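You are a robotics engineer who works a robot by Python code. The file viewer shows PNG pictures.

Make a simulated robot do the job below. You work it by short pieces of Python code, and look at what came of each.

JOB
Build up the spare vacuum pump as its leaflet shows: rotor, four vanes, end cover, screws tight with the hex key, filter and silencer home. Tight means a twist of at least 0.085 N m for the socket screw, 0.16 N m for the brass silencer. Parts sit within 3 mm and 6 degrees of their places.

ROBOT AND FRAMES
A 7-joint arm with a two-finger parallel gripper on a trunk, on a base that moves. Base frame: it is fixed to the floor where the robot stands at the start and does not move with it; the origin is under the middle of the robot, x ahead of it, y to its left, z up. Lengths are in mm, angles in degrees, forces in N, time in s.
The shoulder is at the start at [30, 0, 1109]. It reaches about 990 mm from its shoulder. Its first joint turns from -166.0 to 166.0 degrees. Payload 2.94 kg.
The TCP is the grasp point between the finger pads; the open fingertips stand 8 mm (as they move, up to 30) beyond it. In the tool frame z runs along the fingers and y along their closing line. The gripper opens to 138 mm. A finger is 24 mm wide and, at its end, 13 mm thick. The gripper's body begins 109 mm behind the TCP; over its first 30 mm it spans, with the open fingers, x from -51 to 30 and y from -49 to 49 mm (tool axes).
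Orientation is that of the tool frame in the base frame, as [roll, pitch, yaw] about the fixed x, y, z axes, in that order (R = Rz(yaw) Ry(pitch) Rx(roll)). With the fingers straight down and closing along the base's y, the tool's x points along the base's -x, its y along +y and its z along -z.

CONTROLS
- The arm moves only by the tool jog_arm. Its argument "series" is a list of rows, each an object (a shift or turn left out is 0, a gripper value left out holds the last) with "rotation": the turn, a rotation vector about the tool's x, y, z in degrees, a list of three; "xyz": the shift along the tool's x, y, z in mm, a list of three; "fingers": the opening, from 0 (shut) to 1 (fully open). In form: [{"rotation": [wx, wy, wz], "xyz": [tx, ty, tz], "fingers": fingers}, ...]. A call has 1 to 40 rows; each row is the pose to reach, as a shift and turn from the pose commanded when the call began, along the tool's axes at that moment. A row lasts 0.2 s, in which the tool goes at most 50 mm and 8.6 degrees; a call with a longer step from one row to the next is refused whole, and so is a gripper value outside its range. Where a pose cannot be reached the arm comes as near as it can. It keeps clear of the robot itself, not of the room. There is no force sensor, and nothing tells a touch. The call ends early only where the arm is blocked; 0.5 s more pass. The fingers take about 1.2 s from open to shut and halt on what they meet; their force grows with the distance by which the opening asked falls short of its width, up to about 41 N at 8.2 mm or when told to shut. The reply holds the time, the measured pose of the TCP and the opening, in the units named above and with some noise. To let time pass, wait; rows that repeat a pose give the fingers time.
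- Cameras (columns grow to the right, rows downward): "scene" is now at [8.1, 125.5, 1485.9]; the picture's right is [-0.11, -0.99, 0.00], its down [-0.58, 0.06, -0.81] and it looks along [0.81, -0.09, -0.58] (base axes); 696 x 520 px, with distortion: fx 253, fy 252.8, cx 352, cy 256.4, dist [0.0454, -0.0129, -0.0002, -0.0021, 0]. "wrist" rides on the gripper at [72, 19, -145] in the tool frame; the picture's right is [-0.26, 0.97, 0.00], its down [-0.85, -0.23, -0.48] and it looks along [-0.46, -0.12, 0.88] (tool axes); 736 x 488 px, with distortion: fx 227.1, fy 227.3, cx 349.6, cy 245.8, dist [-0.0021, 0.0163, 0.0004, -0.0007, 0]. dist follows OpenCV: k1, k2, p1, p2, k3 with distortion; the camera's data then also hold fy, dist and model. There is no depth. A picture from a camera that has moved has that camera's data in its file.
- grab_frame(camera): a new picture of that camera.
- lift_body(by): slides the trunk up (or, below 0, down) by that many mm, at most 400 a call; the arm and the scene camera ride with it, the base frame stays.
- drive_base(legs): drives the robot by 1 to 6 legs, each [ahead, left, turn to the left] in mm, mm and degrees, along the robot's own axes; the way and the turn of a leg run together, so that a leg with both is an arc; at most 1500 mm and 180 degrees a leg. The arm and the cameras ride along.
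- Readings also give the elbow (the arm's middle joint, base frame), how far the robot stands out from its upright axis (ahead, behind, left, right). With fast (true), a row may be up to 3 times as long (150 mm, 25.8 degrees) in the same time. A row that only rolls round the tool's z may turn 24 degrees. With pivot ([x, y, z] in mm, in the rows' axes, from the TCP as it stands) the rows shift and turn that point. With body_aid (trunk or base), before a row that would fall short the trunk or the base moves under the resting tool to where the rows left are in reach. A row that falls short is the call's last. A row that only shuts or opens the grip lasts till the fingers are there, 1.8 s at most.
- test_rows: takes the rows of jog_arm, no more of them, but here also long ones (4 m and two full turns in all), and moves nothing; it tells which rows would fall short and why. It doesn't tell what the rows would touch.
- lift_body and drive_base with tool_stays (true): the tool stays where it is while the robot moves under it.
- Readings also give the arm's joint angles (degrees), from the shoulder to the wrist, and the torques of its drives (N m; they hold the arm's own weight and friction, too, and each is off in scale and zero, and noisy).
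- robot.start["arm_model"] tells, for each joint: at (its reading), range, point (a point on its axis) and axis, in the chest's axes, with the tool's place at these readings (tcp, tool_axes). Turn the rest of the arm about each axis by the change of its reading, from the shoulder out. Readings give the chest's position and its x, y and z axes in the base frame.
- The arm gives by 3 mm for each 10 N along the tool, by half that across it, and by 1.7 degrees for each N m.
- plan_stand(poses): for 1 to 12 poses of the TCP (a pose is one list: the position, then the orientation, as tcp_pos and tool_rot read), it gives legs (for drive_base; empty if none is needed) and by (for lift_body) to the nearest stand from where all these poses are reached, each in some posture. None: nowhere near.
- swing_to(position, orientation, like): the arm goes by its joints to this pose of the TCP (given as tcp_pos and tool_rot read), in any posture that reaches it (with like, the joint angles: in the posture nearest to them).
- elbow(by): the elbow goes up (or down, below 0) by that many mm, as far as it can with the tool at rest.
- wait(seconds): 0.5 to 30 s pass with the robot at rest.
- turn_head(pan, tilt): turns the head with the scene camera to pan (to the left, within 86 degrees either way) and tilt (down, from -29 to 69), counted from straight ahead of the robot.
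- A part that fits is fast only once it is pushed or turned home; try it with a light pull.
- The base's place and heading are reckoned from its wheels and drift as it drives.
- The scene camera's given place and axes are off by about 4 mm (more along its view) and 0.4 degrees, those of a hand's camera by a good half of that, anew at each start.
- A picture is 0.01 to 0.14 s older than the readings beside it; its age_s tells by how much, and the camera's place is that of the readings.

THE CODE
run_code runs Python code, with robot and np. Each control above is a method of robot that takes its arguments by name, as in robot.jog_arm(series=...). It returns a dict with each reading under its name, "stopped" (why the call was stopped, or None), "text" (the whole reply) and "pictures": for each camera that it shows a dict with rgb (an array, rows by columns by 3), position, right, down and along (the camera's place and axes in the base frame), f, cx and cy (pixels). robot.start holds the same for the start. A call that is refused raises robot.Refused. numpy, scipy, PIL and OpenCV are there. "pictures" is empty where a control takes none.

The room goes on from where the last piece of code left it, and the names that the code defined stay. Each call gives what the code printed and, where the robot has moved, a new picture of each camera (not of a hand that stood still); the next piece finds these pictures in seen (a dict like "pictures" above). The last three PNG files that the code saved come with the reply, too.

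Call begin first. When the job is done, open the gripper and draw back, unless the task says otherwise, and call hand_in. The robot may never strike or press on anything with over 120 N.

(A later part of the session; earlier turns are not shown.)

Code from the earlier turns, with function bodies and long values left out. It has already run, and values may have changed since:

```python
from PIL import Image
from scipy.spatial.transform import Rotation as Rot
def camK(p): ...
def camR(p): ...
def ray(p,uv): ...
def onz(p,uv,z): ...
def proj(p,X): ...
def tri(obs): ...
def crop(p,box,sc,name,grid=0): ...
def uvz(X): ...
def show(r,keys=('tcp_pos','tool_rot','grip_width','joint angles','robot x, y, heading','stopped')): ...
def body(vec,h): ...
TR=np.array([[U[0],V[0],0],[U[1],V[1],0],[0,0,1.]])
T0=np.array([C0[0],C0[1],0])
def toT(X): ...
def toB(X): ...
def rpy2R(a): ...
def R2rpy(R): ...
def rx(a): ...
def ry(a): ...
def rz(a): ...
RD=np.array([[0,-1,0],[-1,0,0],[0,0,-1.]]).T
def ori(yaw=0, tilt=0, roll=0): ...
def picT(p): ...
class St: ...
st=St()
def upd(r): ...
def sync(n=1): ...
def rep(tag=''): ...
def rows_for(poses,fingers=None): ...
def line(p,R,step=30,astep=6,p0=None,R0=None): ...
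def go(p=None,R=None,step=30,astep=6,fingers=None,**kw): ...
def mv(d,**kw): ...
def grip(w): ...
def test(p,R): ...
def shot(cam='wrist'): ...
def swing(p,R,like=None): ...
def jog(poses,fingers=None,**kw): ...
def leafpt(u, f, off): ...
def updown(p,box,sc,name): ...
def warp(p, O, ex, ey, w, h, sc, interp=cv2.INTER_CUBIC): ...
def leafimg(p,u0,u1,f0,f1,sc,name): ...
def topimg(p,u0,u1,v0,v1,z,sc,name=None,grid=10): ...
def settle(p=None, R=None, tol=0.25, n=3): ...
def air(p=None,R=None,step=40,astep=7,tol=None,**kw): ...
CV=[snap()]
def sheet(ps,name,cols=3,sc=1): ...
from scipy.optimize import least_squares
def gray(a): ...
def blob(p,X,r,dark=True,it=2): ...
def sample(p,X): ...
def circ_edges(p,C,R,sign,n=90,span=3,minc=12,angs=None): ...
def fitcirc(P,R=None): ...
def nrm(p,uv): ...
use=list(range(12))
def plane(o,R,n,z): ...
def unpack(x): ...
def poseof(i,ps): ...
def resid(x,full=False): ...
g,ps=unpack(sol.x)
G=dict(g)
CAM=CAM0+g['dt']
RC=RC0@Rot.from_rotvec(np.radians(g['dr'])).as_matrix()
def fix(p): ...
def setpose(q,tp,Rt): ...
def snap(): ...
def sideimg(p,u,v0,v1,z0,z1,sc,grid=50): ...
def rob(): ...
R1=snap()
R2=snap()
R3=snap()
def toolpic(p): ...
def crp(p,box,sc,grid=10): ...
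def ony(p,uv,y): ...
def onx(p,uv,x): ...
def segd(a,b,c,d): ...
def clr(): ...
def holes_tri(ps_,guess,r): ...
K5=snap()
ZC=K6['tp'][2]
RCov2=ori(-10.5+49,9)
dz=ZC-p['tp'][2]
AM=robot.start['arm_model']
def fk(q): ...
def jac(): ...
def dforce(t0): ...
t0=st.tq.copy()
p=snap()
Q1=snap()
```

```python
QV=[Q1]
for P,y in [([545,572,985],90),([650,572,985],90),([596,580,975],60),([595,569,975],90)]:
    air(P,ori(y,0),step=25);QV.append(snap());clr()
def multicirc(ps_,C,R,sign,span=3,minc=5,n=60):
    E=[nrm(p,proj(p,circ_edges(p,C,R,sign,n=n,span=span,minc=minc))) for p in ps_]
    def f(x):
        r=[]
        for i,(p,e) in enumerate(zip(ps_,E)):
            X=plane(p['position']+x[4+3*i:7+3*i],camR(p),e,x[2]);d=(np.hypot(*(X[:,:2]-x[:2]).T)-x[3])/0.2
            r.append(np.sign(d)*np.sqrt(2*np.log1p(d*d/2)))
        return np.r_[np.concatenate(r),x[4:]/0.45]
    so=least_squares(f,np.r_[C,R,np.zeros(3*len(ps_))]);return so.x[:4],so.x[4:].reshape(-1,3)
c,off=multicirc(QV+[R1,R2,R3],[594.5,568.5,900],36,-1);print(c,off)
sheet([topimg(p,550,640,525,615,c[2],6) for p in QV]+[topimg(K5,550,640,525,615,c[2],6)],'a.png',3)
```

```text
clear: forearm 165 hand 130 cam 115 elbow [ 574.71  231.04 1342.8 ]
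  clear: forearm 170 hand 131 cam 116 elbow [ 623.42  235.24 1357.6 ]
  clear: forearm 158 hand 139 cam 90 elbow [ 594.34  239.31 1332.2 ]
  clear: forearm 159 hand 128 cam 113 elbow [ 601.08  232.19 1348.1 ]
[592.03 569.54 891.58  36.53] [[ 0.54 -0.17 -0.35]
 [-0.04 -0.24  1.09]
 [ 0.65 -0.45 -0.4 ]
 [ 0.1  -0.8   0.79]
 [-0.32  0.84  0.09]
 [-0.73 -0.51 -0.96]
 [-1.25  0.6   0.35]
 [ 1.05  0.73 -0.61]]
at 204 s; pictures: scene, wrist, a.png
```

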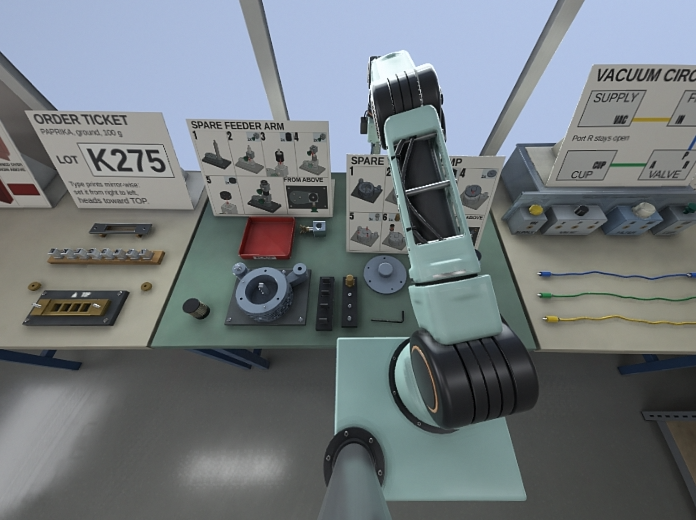

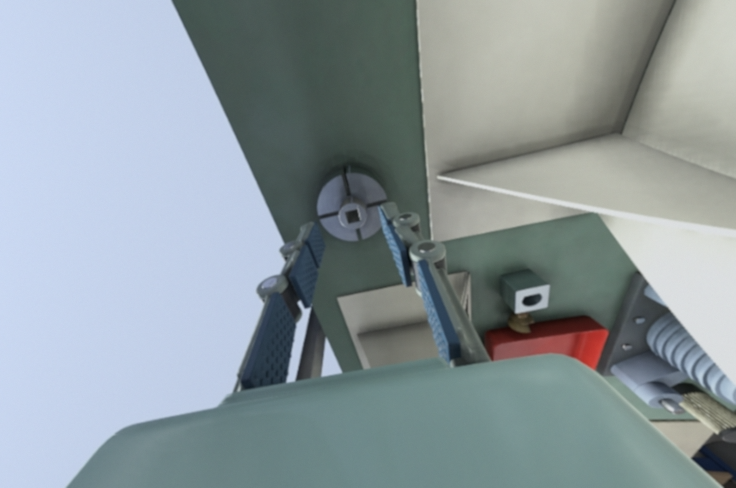

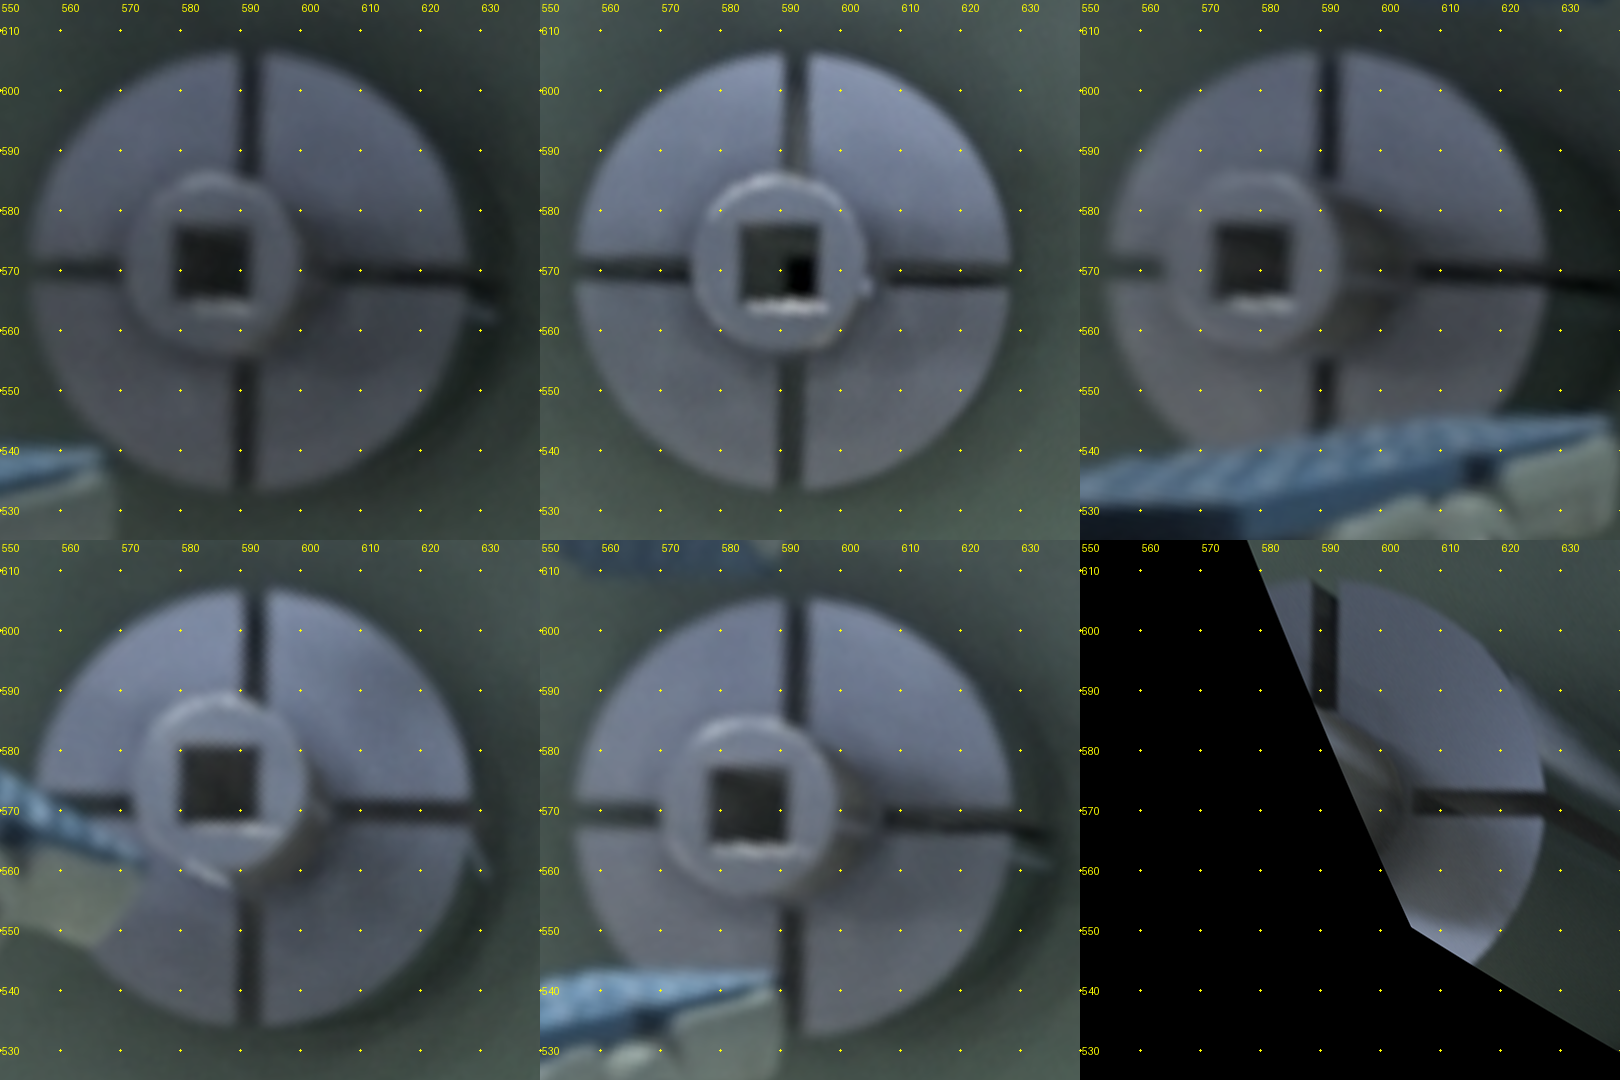

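```python
air([592,569.5,955],ori(89.3,0),step=15,tol=0.7)
p=snap();c1,e=fitcirc(circ_edges(p,[592,569.5,891.6],36.4,-1,span=3,minc=5));print(c1,e,p['tp'])
assert e<0.4 and np.linalg.norm(c1[:2]-[592,569.5])<2.5
d=np.r_[c1[:2],923.5]-p['tp'];mv(d,step=8)
p=snap();c1,e=fitcirc(circ_edges(p,[592,569.5,891.6],36.4,-1,span=3,minc=5));print(c1,e,p['tp']);clr()
Image.fromarray(crp(p,(270,150,430,300),6,0)).save('a.png')
```

```text
[591.72 569.43  36.7 ] 0.0797874197948083 [592.33 570.65 955.01]
[591.15 568.77  36.59] 0.08315515525195138 [590.79 568.59 924.42]
  clear: forearm 118 hand 129 cam 113 elbow [ 600.9   243.51 1320.5 ]
at 209 s; pictures: scene, wrist, _c.png, a.png
```

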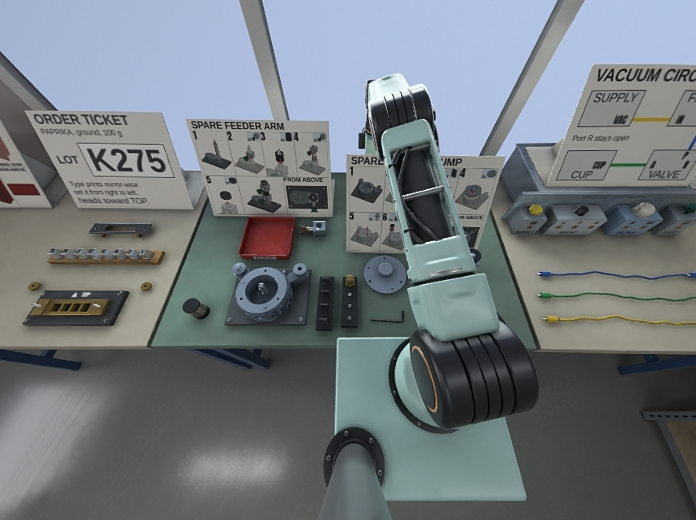

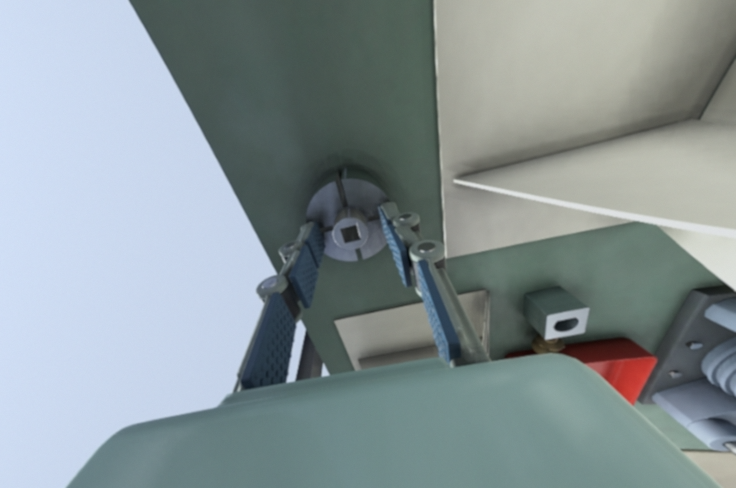

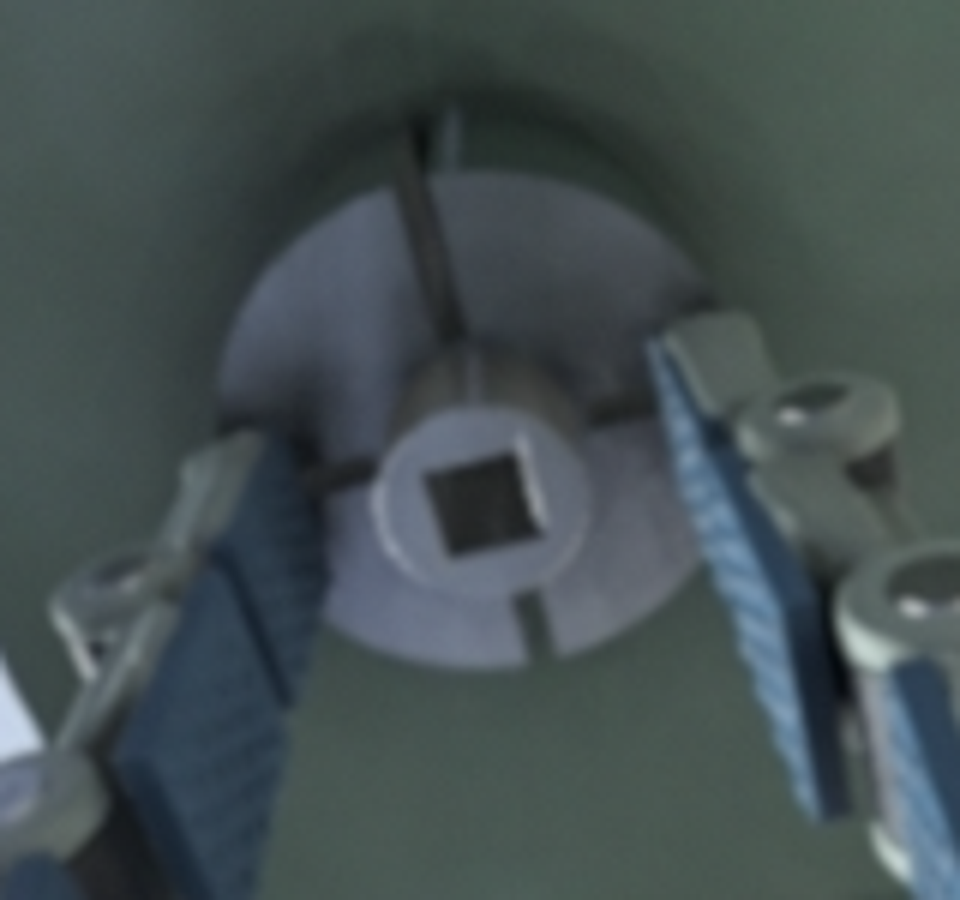

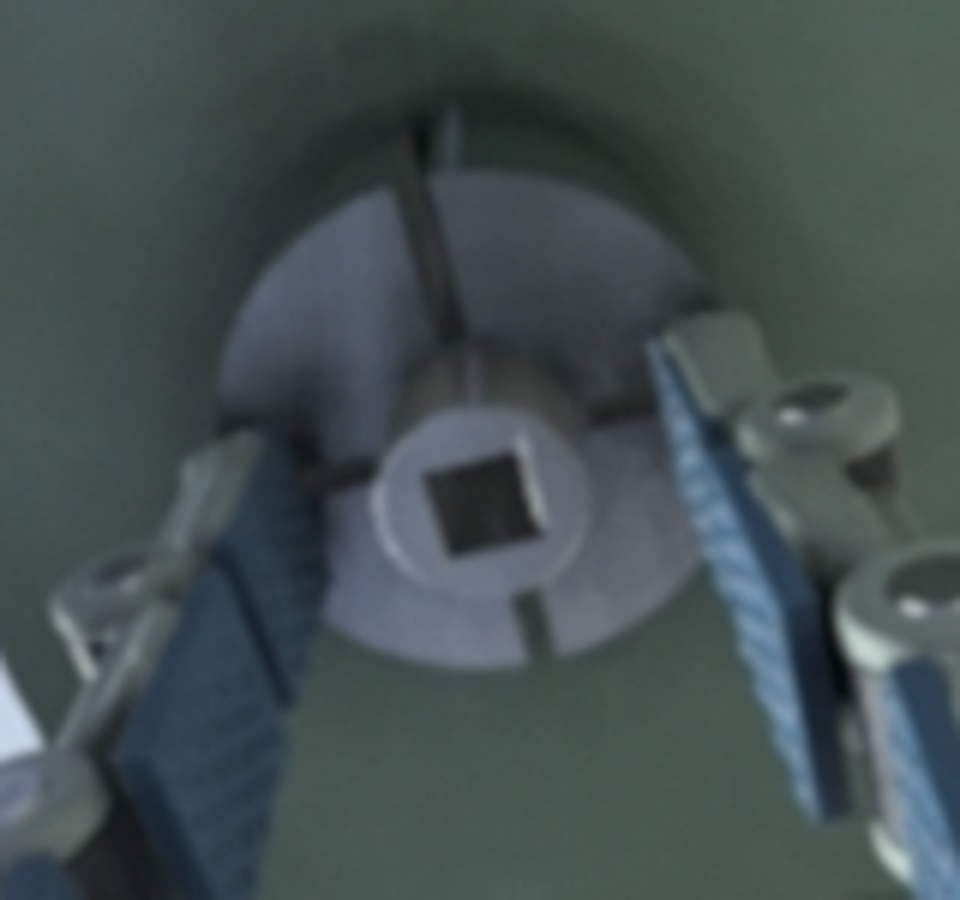

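```python
grip(35)
def tqavg(n=1):
    a=[st.tq.copy()]
    for i in range(n-1): upd(robot.wait(seconds=0.5));a.append(st.tq.copy())
    return np.mean(a,0)
mv([0,0,-0.8],step=2);t0=tqavg(2)
for i in range(9):
    mv([0,0,-1],step=2);p=snap();c1,e=fitcirc(circ_edges(p,[592,569.5,891.6],36.4,-1,span=3,minc=5));f=dforce(t0);print(round(st.p[2],1),p['tp'],c1,f)
    if f[2]>5: break
```

```text
921.7 [590.76 568.63 924.49] [591.05 568.78  36.63] [-0.1   0.04  1.56]
920.7 [590.83 568.67 924.5 ] [591.1  568.84  36.61] [-1.51 -0.73  3.33]
919.7 [590.76 568.64 924.49] [591.05 568.8   36.62] [ 0.22 -1.31  4.64]
918.7 [591.11 569.18 923.98] [591.69 569.31  36.47] [-0.04 -1.72  5.97]
at 214 s; pictures: scene, wrist
```

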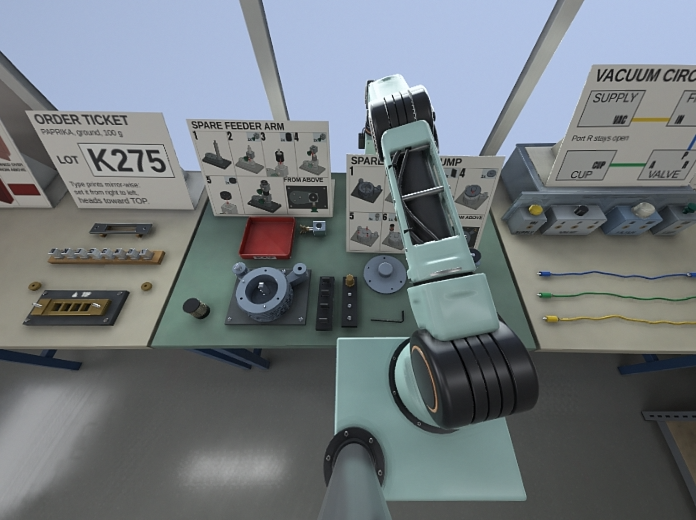

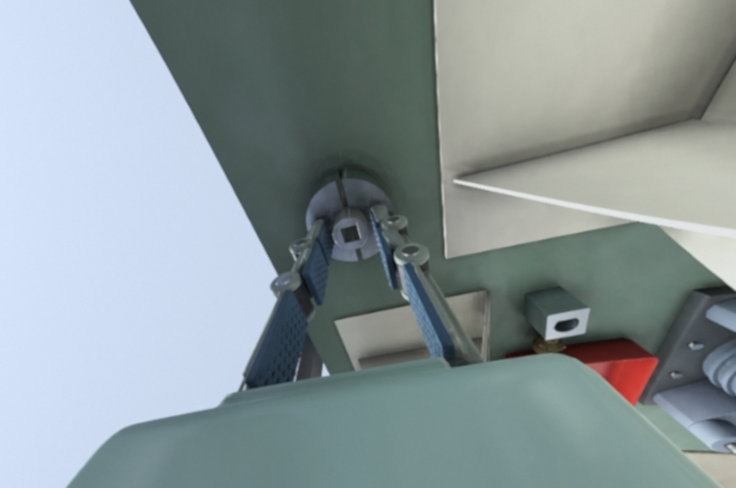

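```python
Pt=snap()
for d in [3,2,2,2,2,6,-1,-1,-1,-1,-1,-1,-1,-1]:
    mv([0,0,d],step=3);p=snap();c1,e=fitcirc(circ_edges(p,[592,569.5,891.6],36.4,-1,span=3,minc=5));f=dforce(t0);print(round(st.p[2],1),p['tp'],c1,f,st.r['chest position'][2])
```

```text
921.7 [591.14 568.95 924.01] [591.65 569.22  36.49] [0.17 0.47 3.49] 1231.8
923.7 [591.15 569.06 924.01] [591.7  569.29  36.48] [ 0.04  0.82 -0.9 ] 1231.8
925.7 [590.18 569.47 925.13] [590.67 569.76  36.5 ] [ 0.12  0.21 -2.82] 1231.8
927.7 [590.64 569.56 927.82] [591.17 569.7   36.5 ] [-0.21  0.37 -2.51] 1231.8
929.7 [591.18 569.71 930.7 ] [591.37 569.97  36.68] [-0.41  0.31 -2.4 ] 1231.8
935.7 [591.27 569.26 935.68] [591.72 569.31  36.58] [ 0.22  0.21 -2.24] 1231.8
934.7 [589.73 570.65 935.09] [590.81 569.97  36.55] [ 0.25  0.5  -2.69] 1231.8
933.7 [590.26 570.11 933.64] [591.47 569.39  36.46] [ 0.27  1.06 -3.4 ] 1231.8
932.7 [590.74 569.46 932.9 ] [591.3  569.67  36.55] [ 0.04 -0.17 -2.39] 1231.8
931.7 [590.74 569.39 930.25] [591.9  569.43  36.22] [ 0.41  0.79 -3.01] 1231.8
930.7 [590.28 568.99 930.8 ] [590.8  569.05  36.55] [ 0.16  0.84 -3.02] 1231.8
929.7 [591.23 568.78 929.48] [591.91 568.88  36.46] [ 0.17  0.46 -3.14] 1231.8
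928.7 [592.15 569.39 928.57] [591.67 569.49  36.54] [ 0.09  0.19 -2.52] 1231.8
927.7 [592.46 569.39 926.49] [592.14 569.51  36.41] [ 0.08  0.79 -3.34] 1231.8
at 229 s; pictures: scene, wrist
```

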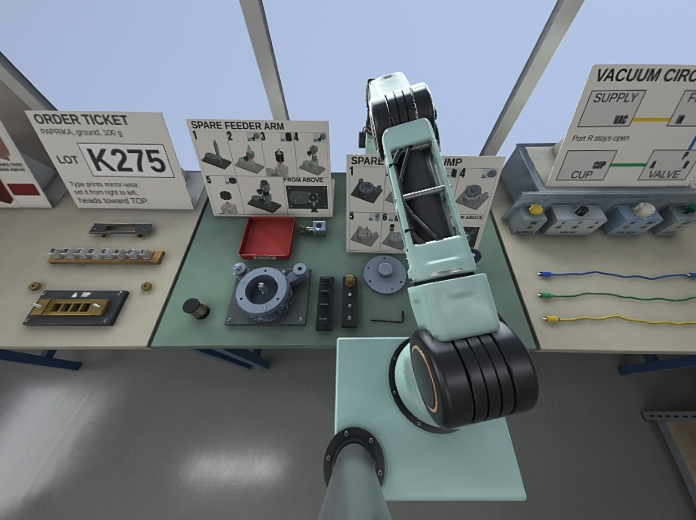

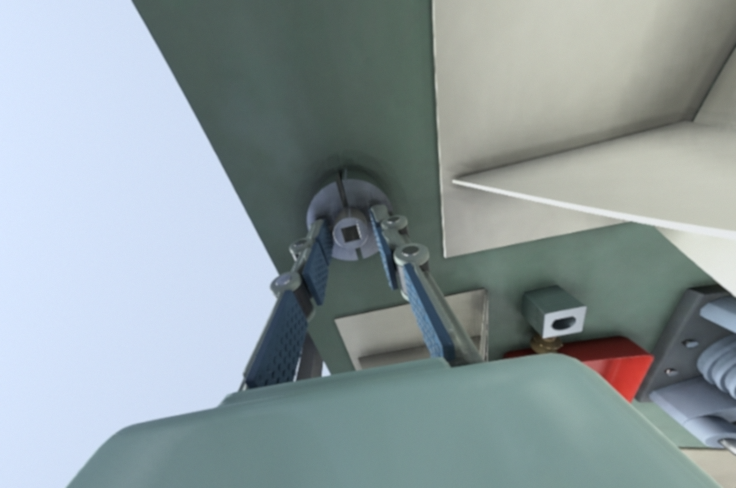

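```python
mv([-0.3,0,-1],step=2)
grip(0);rep();RG0=snap();t0=st.tq.copy()
c1,e=fitcirc(circ_edges(RG0,[592,569.5,894.5],36,-1,span=3,minc=5));print(c1,e,RG0['tp'])
mv([0,0,20],step=6);RG1=snap();print(dforce(t0))
sheet([crp(RG0,(290,150,410,280),6,0),crp(RG1,(290,150,410,280),6,0)],'a.png',2)
go([595,570,1100],step=25);go([600,545,1210],step=25);rep()
go([600,300,1210],step=30);rep()
```

```text
cmd [591.09 568.28 926.69] meas-cmd [ 0.2  -0.81 -0.89] rot [-0.1  0.2  0.2] w 26.2 q [-10.7  70.1 -14.   47.3  14.9  64.  -89.6] stop None
[592.42 568.76  35.9 ] 0.045083917788549144 [590.63 568.49 926.02]
[-0.25  0.29 -9.86]
 cmd [ 600.  545. 1210.] meas-cmd [-0.52  3.34 -1.6 ] rot [-0.2  0.2  0.2] w 26.2 q [ -9.   54.1 -15.5  30.6  12.9  96.3 -87.6] stop None
 cmd [ 600.  300. 1210.] meas-cmd [2.33 1.42 1.1 ] rot [-0.2  0.3  0.2] w 26.2 q [-25.    6.2 -19.  105.8   2.5  68.4 -83.6] stop None
at 239 s; pictures: scene, wrist, _c.png, a.png
```

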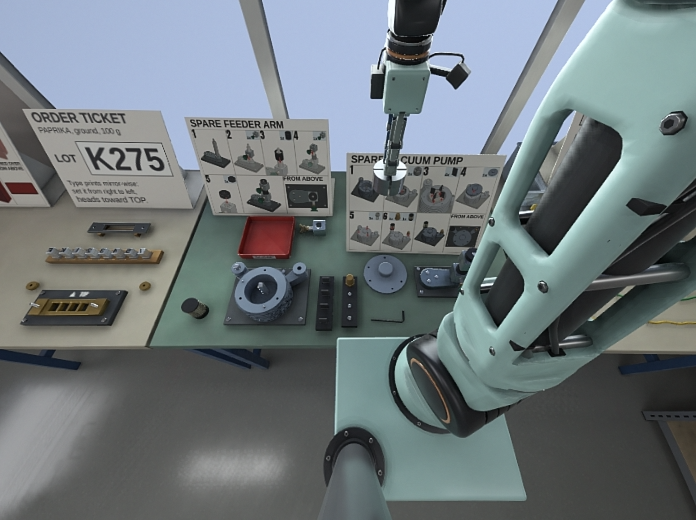

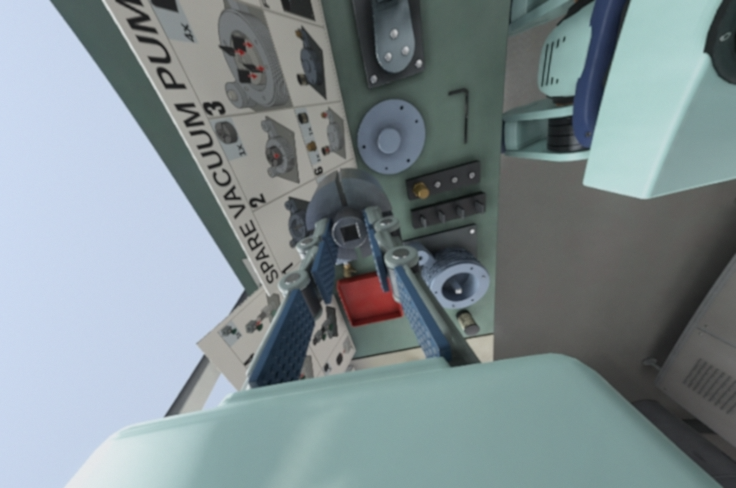

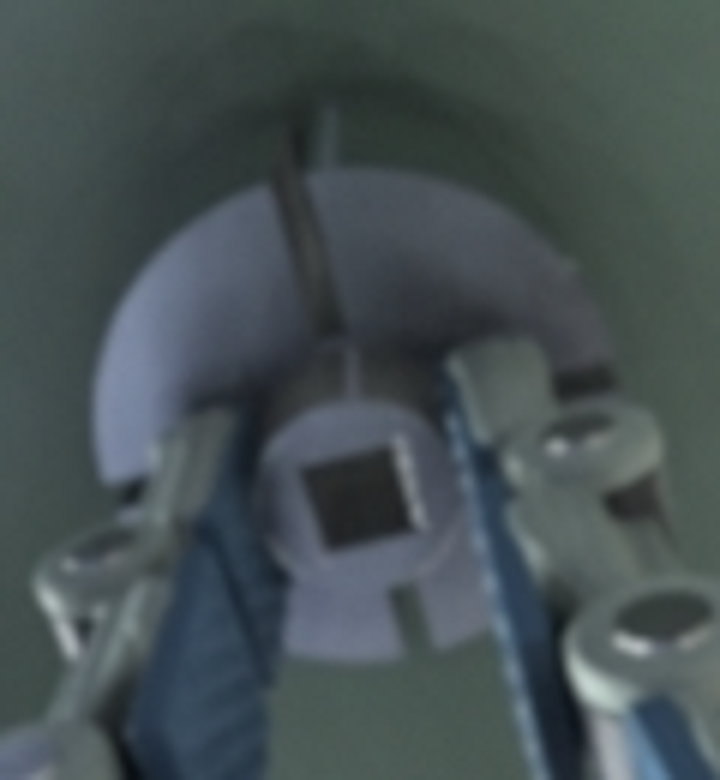

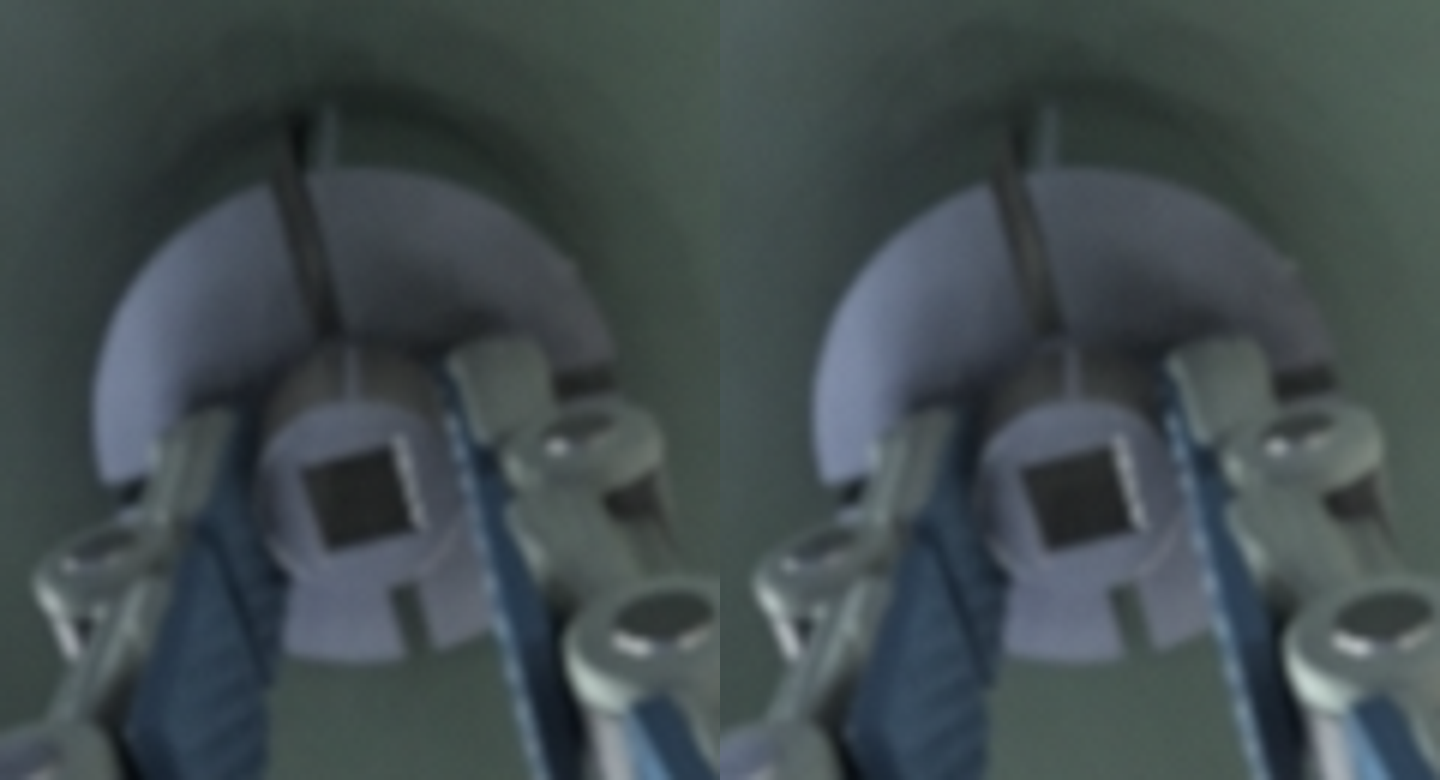

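```python
air([640,260,1150],ori(45,0))
r=upd(robot.drive_base(legs=[[-190,0,0],[0,240,0]]));sync();print(rob(),r['stopped'])
r=upd(robot.lift_body(by=-70));sync();rep()
r=upd(robot.turn_head(pan=0,tilt=50))
air([400,140,1060],ori(0,0));rep()
```

```text
(array([ 422.36, -325.42,    0.5 ]), array([ 424.76, -324.99, 1226.4 ])) None
 cmd [ 404.51   69.72 1080.3 ] meas-cmd [0. 0. 0.] rot [0. 0. 0.] w 26.2 q [-24.1   3.3 -21.9 119.9   1.2  57.2 -42.9] stop None
 cmd [ 400.  140. 1060.] meas-cmd [-0.97  0.41  0.7 ] rot [-0.2  0.1  0.2] w 26.2 q [-24.3  15.8 -25.1 108.8   8.   57.2  -4.1] stop None
at 250 s; pictures: scene, wrist
```

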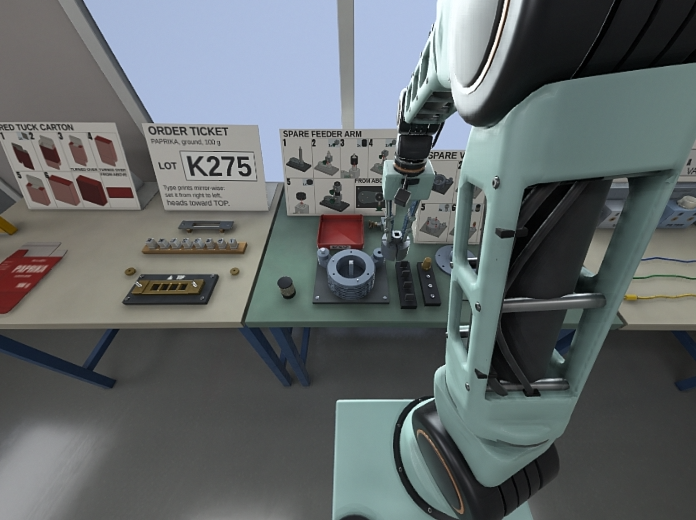

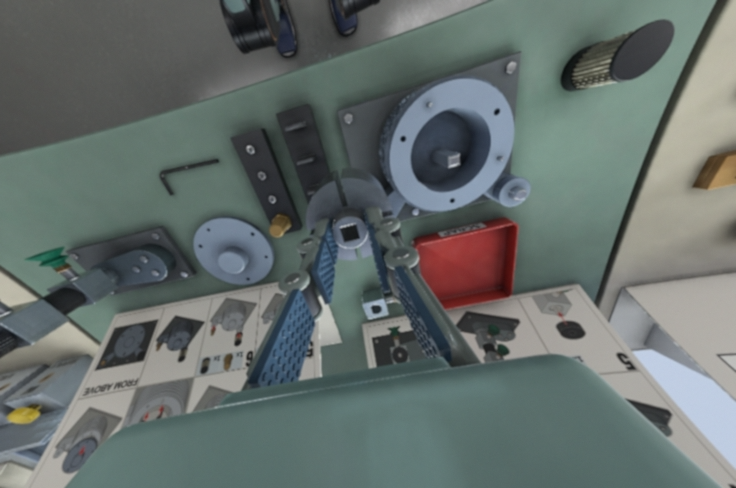

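```python
CR=[]
for i in use:
    o,R=poseof(i,ps);q=dict(CV[i]);q['raw']=True;Rt=R@RC.T;CR.append(setpose(q,o-Rt@CAM,Rt))
PC=np.r_[G['c'],G['z']];ZF=G['z']
def best_z(ps_,c,h,zs,sc=5):
    out=[]
    for z in zs:
        a=np.array([gray(np.array(topimg(p,c[0]-h,c[0]+h,c[1]-h,c[1]+h,z,sc,grid=0))) for p in ps_])
        a=(a-a.mean((1,2),keepdims=True))/a.std((1,2),keepdims=True);out.append(a.mean(0).var())
    return np.array(out)
zs=np.arange(938,966,1.);print(zs[np.argmax(best_z(CR,[282,131.5],8,zs))],best_z(CR,[282,131.5],8,zs))
zsh=zs[np.argmax(best_z(CR,[282,131.5],8,zs))]
sheet([topimg(p,267,297,116,146,zsh,12,grid=5) for p in CR],'a.png',4)
```

```text
945.0 [0.36 0.41 0.47 0.56 0.65 0.76 0.85 0.91 0.89 0.82 0.7  0.57 0.46 0.37
 0.3  0.25 0.21 0.18 0.15 0.12 0.1  0.08 0.06 0.04 0.04 0.03 0.03 0.03]
at 250 s; pictures: a.png
```

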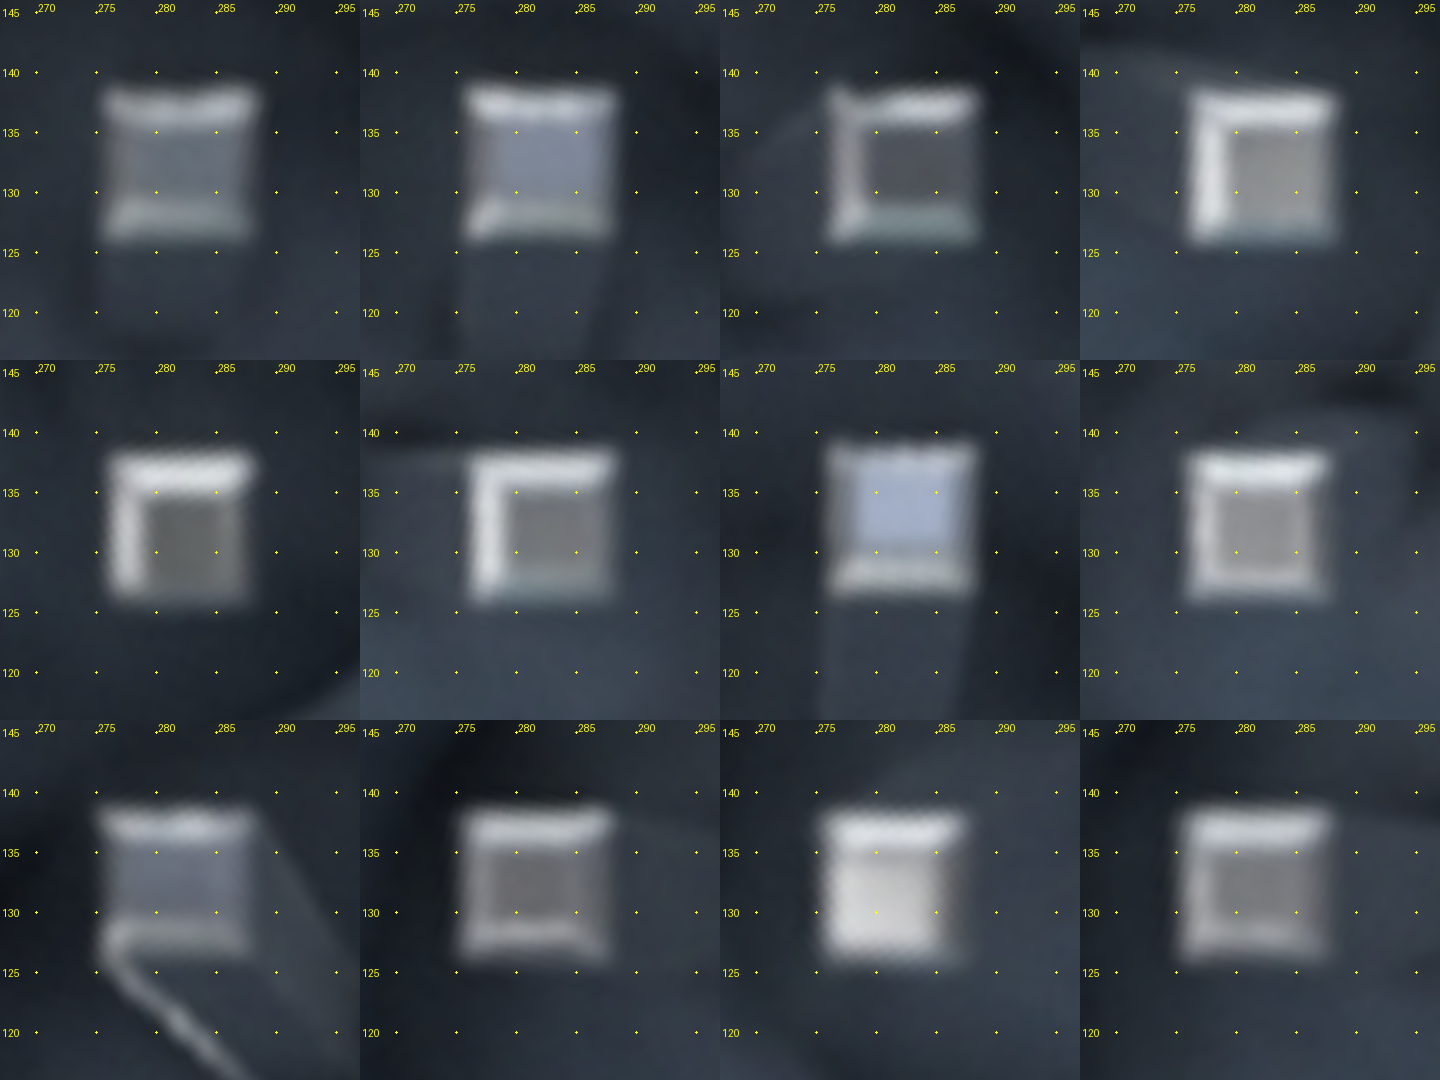

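```python
SH=np.array([281.9,131.9])
HOLES={k:np.r_[G[k],ZF] for k in('hA','hB','hC')};PORT=np.r_[G['port'],G['zp']]
MODEL=dict(circ=[(PC,G['Rb'],1),(PC,G['Ro'],-1),(PORT,G['Rp'],-1)],holes=[(HOLES[k],3.1) for k in HOLES]+[(PORT,6.3)])
def gmask(p):
    # pixels hidden by the hand's body
    return None
def loc(p,model=None,spans=(4,2,1.0),sp=0.5,sr=0.05,verbose=False,init=None):
    model=model or MODEL
    q=dict(p);tp0=p['tp'].copy();R0=p['tR'].copy();x=np.zeros(6) if init is None else np.r_[init,0,0,0]
    def pose(x): return tp0+x[:3],Rot.from_rotvec(np.radians(x[3:])).as_matrix()@R0
    for k,span in enumerate(spans):
        setpose(q,*pose(x));E=[];H=[]
        for C,Rr,sg in model['circ']:
            e=circ_edges(q,C,Rr,sg,n=int(max(24,Rr*1.5)),span=span,minc=7)
            if len(e): E.append((C,Rr,nrm(q,proj(q,e))))
        for C,r in model['holes']:
            b=blob(q,C,r,it=3)
            if b and b[1]['con']>30 and b[1]['ring']<0.13*b[1]['con'] and abs(b[1]['r']-r)<0.9 and np.linalg.norm(b[0]-C)<span+0.5: H.append((C,nrm(q,proj(q,b[0]))[0]))
        fs=[0.6,0.3,0.18][min(k,2)]
        def f(x,parts=False):
            tp,Rt=pose(x);o=tp+Rt@CAM;R=Rt@RC;r=[]
            for C,Rr,n in E:
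                X=plane(o,R,n,C[2]);r.append((np.hypot(*(X[:,:2]-C[:2]).T)-Rr)/fs)
            for C,n in H: r.append((plane(o,R,n,C[2])[:2]-C[:2])/(fs*0.45))
            r=np.concatenate(r)
            if parts: return r*fs
            return np.r_[np.sign(r)*np.sqrt(2*np.log1p(r*r/2))*0.6,x[:3]/sp,x[3:]/sr]
        x=least_squares(f,x).x
    setpose(q,*pose(x));r=f(x,True)
    q['dx']=x;q['fit']=(int((abs(r)<0.3).sum()),len(r),len(H),round(float(np.median(abs(r))),3))
    if verbose: print('loc',q['tp'],'dx',x,q['fit'])
    return q
p=snap();print(onz(p,(452,201),ZF),onz(p,(496.5,111.5),ZF),onz(p,(403,139),ZF))
q=loc(p,spans=(6,3,1.5,1),sp=10,sr=0.5,verbose=True)
```

```text
[282.17 180.68 936.02] [234.59  97.9  936.02] [329.28  98.11 936.02]
loc [ 398.95  141.44 1059.84] dx [-0.39  1.2  -1.27 -0.09  0.04  0.17] (144, 165, 3, 0.102)
at 250 s; pictures: scene, wrist
```

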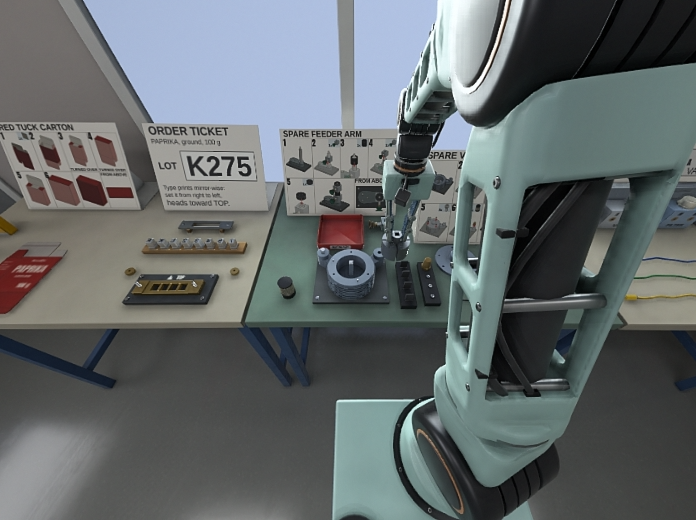

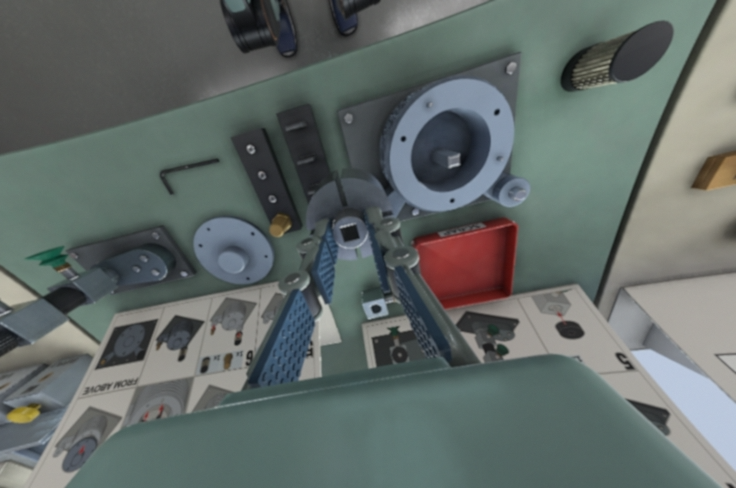

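```python
LS=[q]
for P,y in [([350,200,1045],0),([282,215,1045],0),([215,180,1045],0),([282,190,1060],-40),([340,170,1050],40)]:
    air(P,ori(y,0));p=snap();LS.append(loc(p,spans=(4,2,1),sp=10,sr=0.06,verbose=True))
print(np.mean([l['dx'] for l in LS],0))
def inhand(p):
    # picture in a frame fixed to the hand: same as bench frame with the hand at yaw 0 at the origin
    q=dict(p);return setpose(q,np.zeros(3),RD)
for l in [RG0,RG1]+LS:
    h=inhand(l);print(fitcirc(circ_edges(h,[0,-1.8,-31.5],36,0,span=1.5,minc=5)))
sheet([topimg(inhand(RG1),-40,40,-42,38,-31.5,10,grid=10),topimg(inhand(RG1),-20,20,-22,18,-11.5,20,grid=5)],'a.png',2)
```

```text
loc [ 350.41  201.24 1043.79] dx [ 0.4   1.38 -0.87 -0.01 -0.02  0.01] (121, 140, 3, 0.113)
loc [ 282.    214.67 1044.96] dx [ 0.3  -0.1  -0.67  0.02 -0.01  0.03] (128, 159, 3, 0.121)
loc [ 216.54  181.48 1044.65] dx [ 1.4   0.92 -1.28  0.01  0.02  0.09] (130, 157, 4, 0.1)
loc [ 281.37  188.88 1058.23] dx [ 0.64  0.92 -0.64 -0.    0.01  0.  ] (102, 117, 2, 0.094)
loc [ 339.44  171.67 1048.48] dx [ 0.54  0.87 -0.7   0.    0.01  0.02] (115, 134, 2, 0.099)
[ 0.48  0.87 -0.9  -0.01  0.01  0.05]
(array([ 0.32, -1.9 , 35.9 ]), np.float64(0.06906781991707334))
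(array([ 0.35, -1.87, 35.88]), np.float64(0.06966715729778628))
(array([ 0.31, -1.87, 35.87]), np.float64(0.10362515725423904))
(array([ 0.08, -1.79, 35.83]), np.float64(0.1010942061479092))
(array([-0.05, -1.78, 36.  ]), np.float64(0.14707104041134045))
(array([ 0.18, -1.71, 35.88]), np.float64(0.18420793407211278))
(array([ 0.12, -1.87, 35.79]), np.float64(0.26674716400203735))
(array([ 0.04, -1.7 , 35.93]), np.float64(0.16572650860419458))
at 265 s; pictures: scene, wrist, a.png
```

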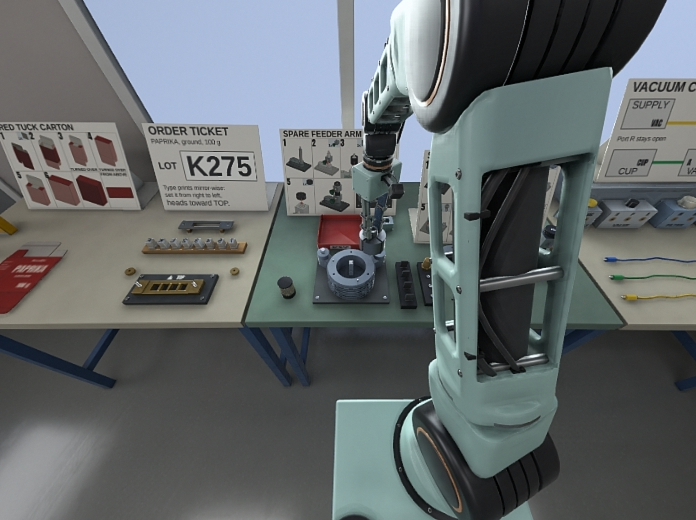

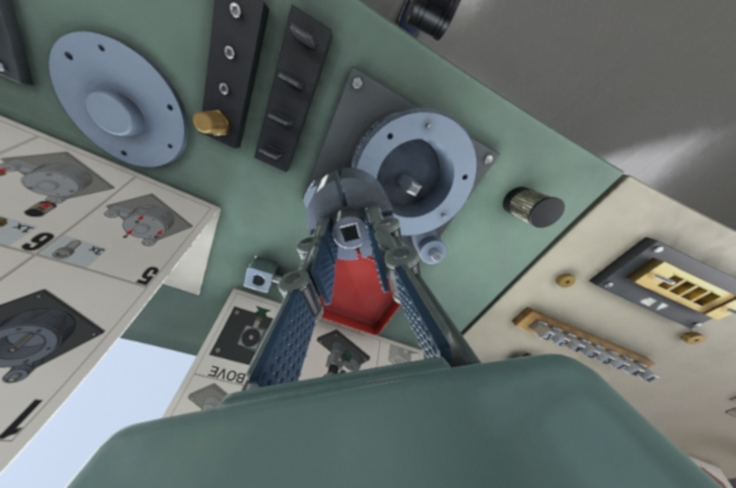

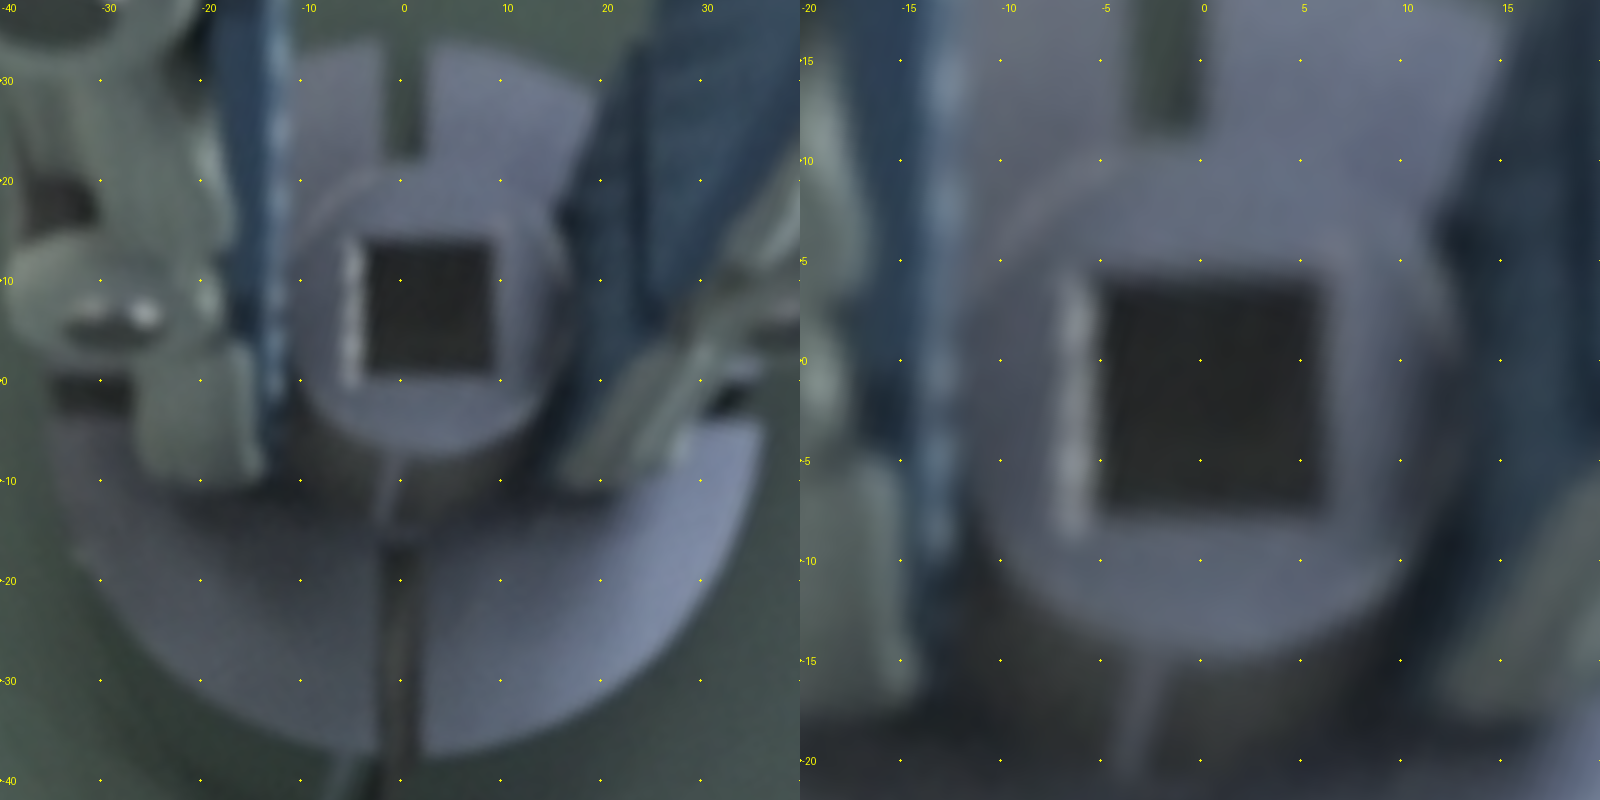

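```python
dxm=np.mean([l['dx'] for l in LS],0)[:3]
T0=T0-TR@dxm;st.p=st.p+dxm;upd(st.r)
def servo(P,R,model=None,tol=0.2,n=5,verbose=True,zfree=False):
    P=np.array(P,float)
    for i in range(n):
        q=loc(snap(),model,spans=(2.5,1.5,1));e=P-q['tp'];er=Rot.from_matrix(R@q['tR'].T).as_rotvec(degrees=True)
        if zfree: e[2]=0
        if verbose: print('  servo e',e,'er',er,q['fit'],'dx',q['dx'][:3])
        if np.linalg.norm(e[:2])<tol and abs(e[2])<0.8 and np.linalg.norm(er)<0.2 or i==n-1: break
        go(st.p+e,Rot.from_rotvec(np.radians(er)*(0.8 if np.linalg.norm(er)>0.12 else 0)).as_matrix()@st.R,step=10)
    return q
def down(dz,step,flim,t0=None,model=None,track=None,verbose=True):
    # lower in steps until the upward force passes flim
    t0=tqavg(2) if t0 is None else t0;done=0
    while done<dz-1e-6:
        s_=min(step,dz-done);mv([0,0,-s_],step=4);done+=s_
        p=snap();f=dforce(t0)
        if model is not False: p=loc(p,model,spans=(2,1.2,1))
        if verbose: print('  cmd z %.1f'%st.p[2],'tp',p['tp'],'F',f,p.get('fit',''),'w',st.w)
        if f[2]>flim: return p,True
        if track is not None:
            e=np.array(track)-p['tp'][:2]
            if np.linalg.norm(e)>0.25 and np.linalg.norm(f[:2])<2: mv([e[0]*.7,e[1]*.7,0])
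    return p,False
RR=ori(0.35,0)
tgt=SH-np.array([0.25,-1.85])
air(np.r_[tgt,1040],RR)
go(np.r_[tgt,1026],RR,step=8)
q=servo(np.r_[tgt,1026],RR)
Image.fromarray(crp(q,(270,110,440,290),5,0)).save('a.png')
S=picT(robot.grab_frame(camera='scene')['pictures']['scene']);crop(S,(310,200,400,310),8,'b.png')
```

```text
servo e [-0.45 -0.45  2.34] er [-0.08  0.08 -0.02] (97, 121, 2, 0.119) dx [-0.05  0.26  0.03]
  servo e [-0.18 -0.11  0.25] er [-0.05  0.08 -0.05] (91, 112, 2, 0.115) dx [ 0.39  0.57 -0.09]
  servo e [-0.02  0.34  0.16] er [-0.04  0.08 -0.07] (86, 116, 2, 0.1) dx [0.41 0.57 0.01]
  servo e [-0.03  0.34  0.13] er [-0.05  0.09 -0.06] (85, 113, 2, 0.113) dx [0.42 0.58 0.04]
  servo e [-0.01  0.35  0.03] er [-0.05  0.09 -0.06] (85, 115, 2, 0.107) dx [0.4  0.56 0.14]
at 272 s; pictures: scene, wrist, _c.png, a.png, b.png
```

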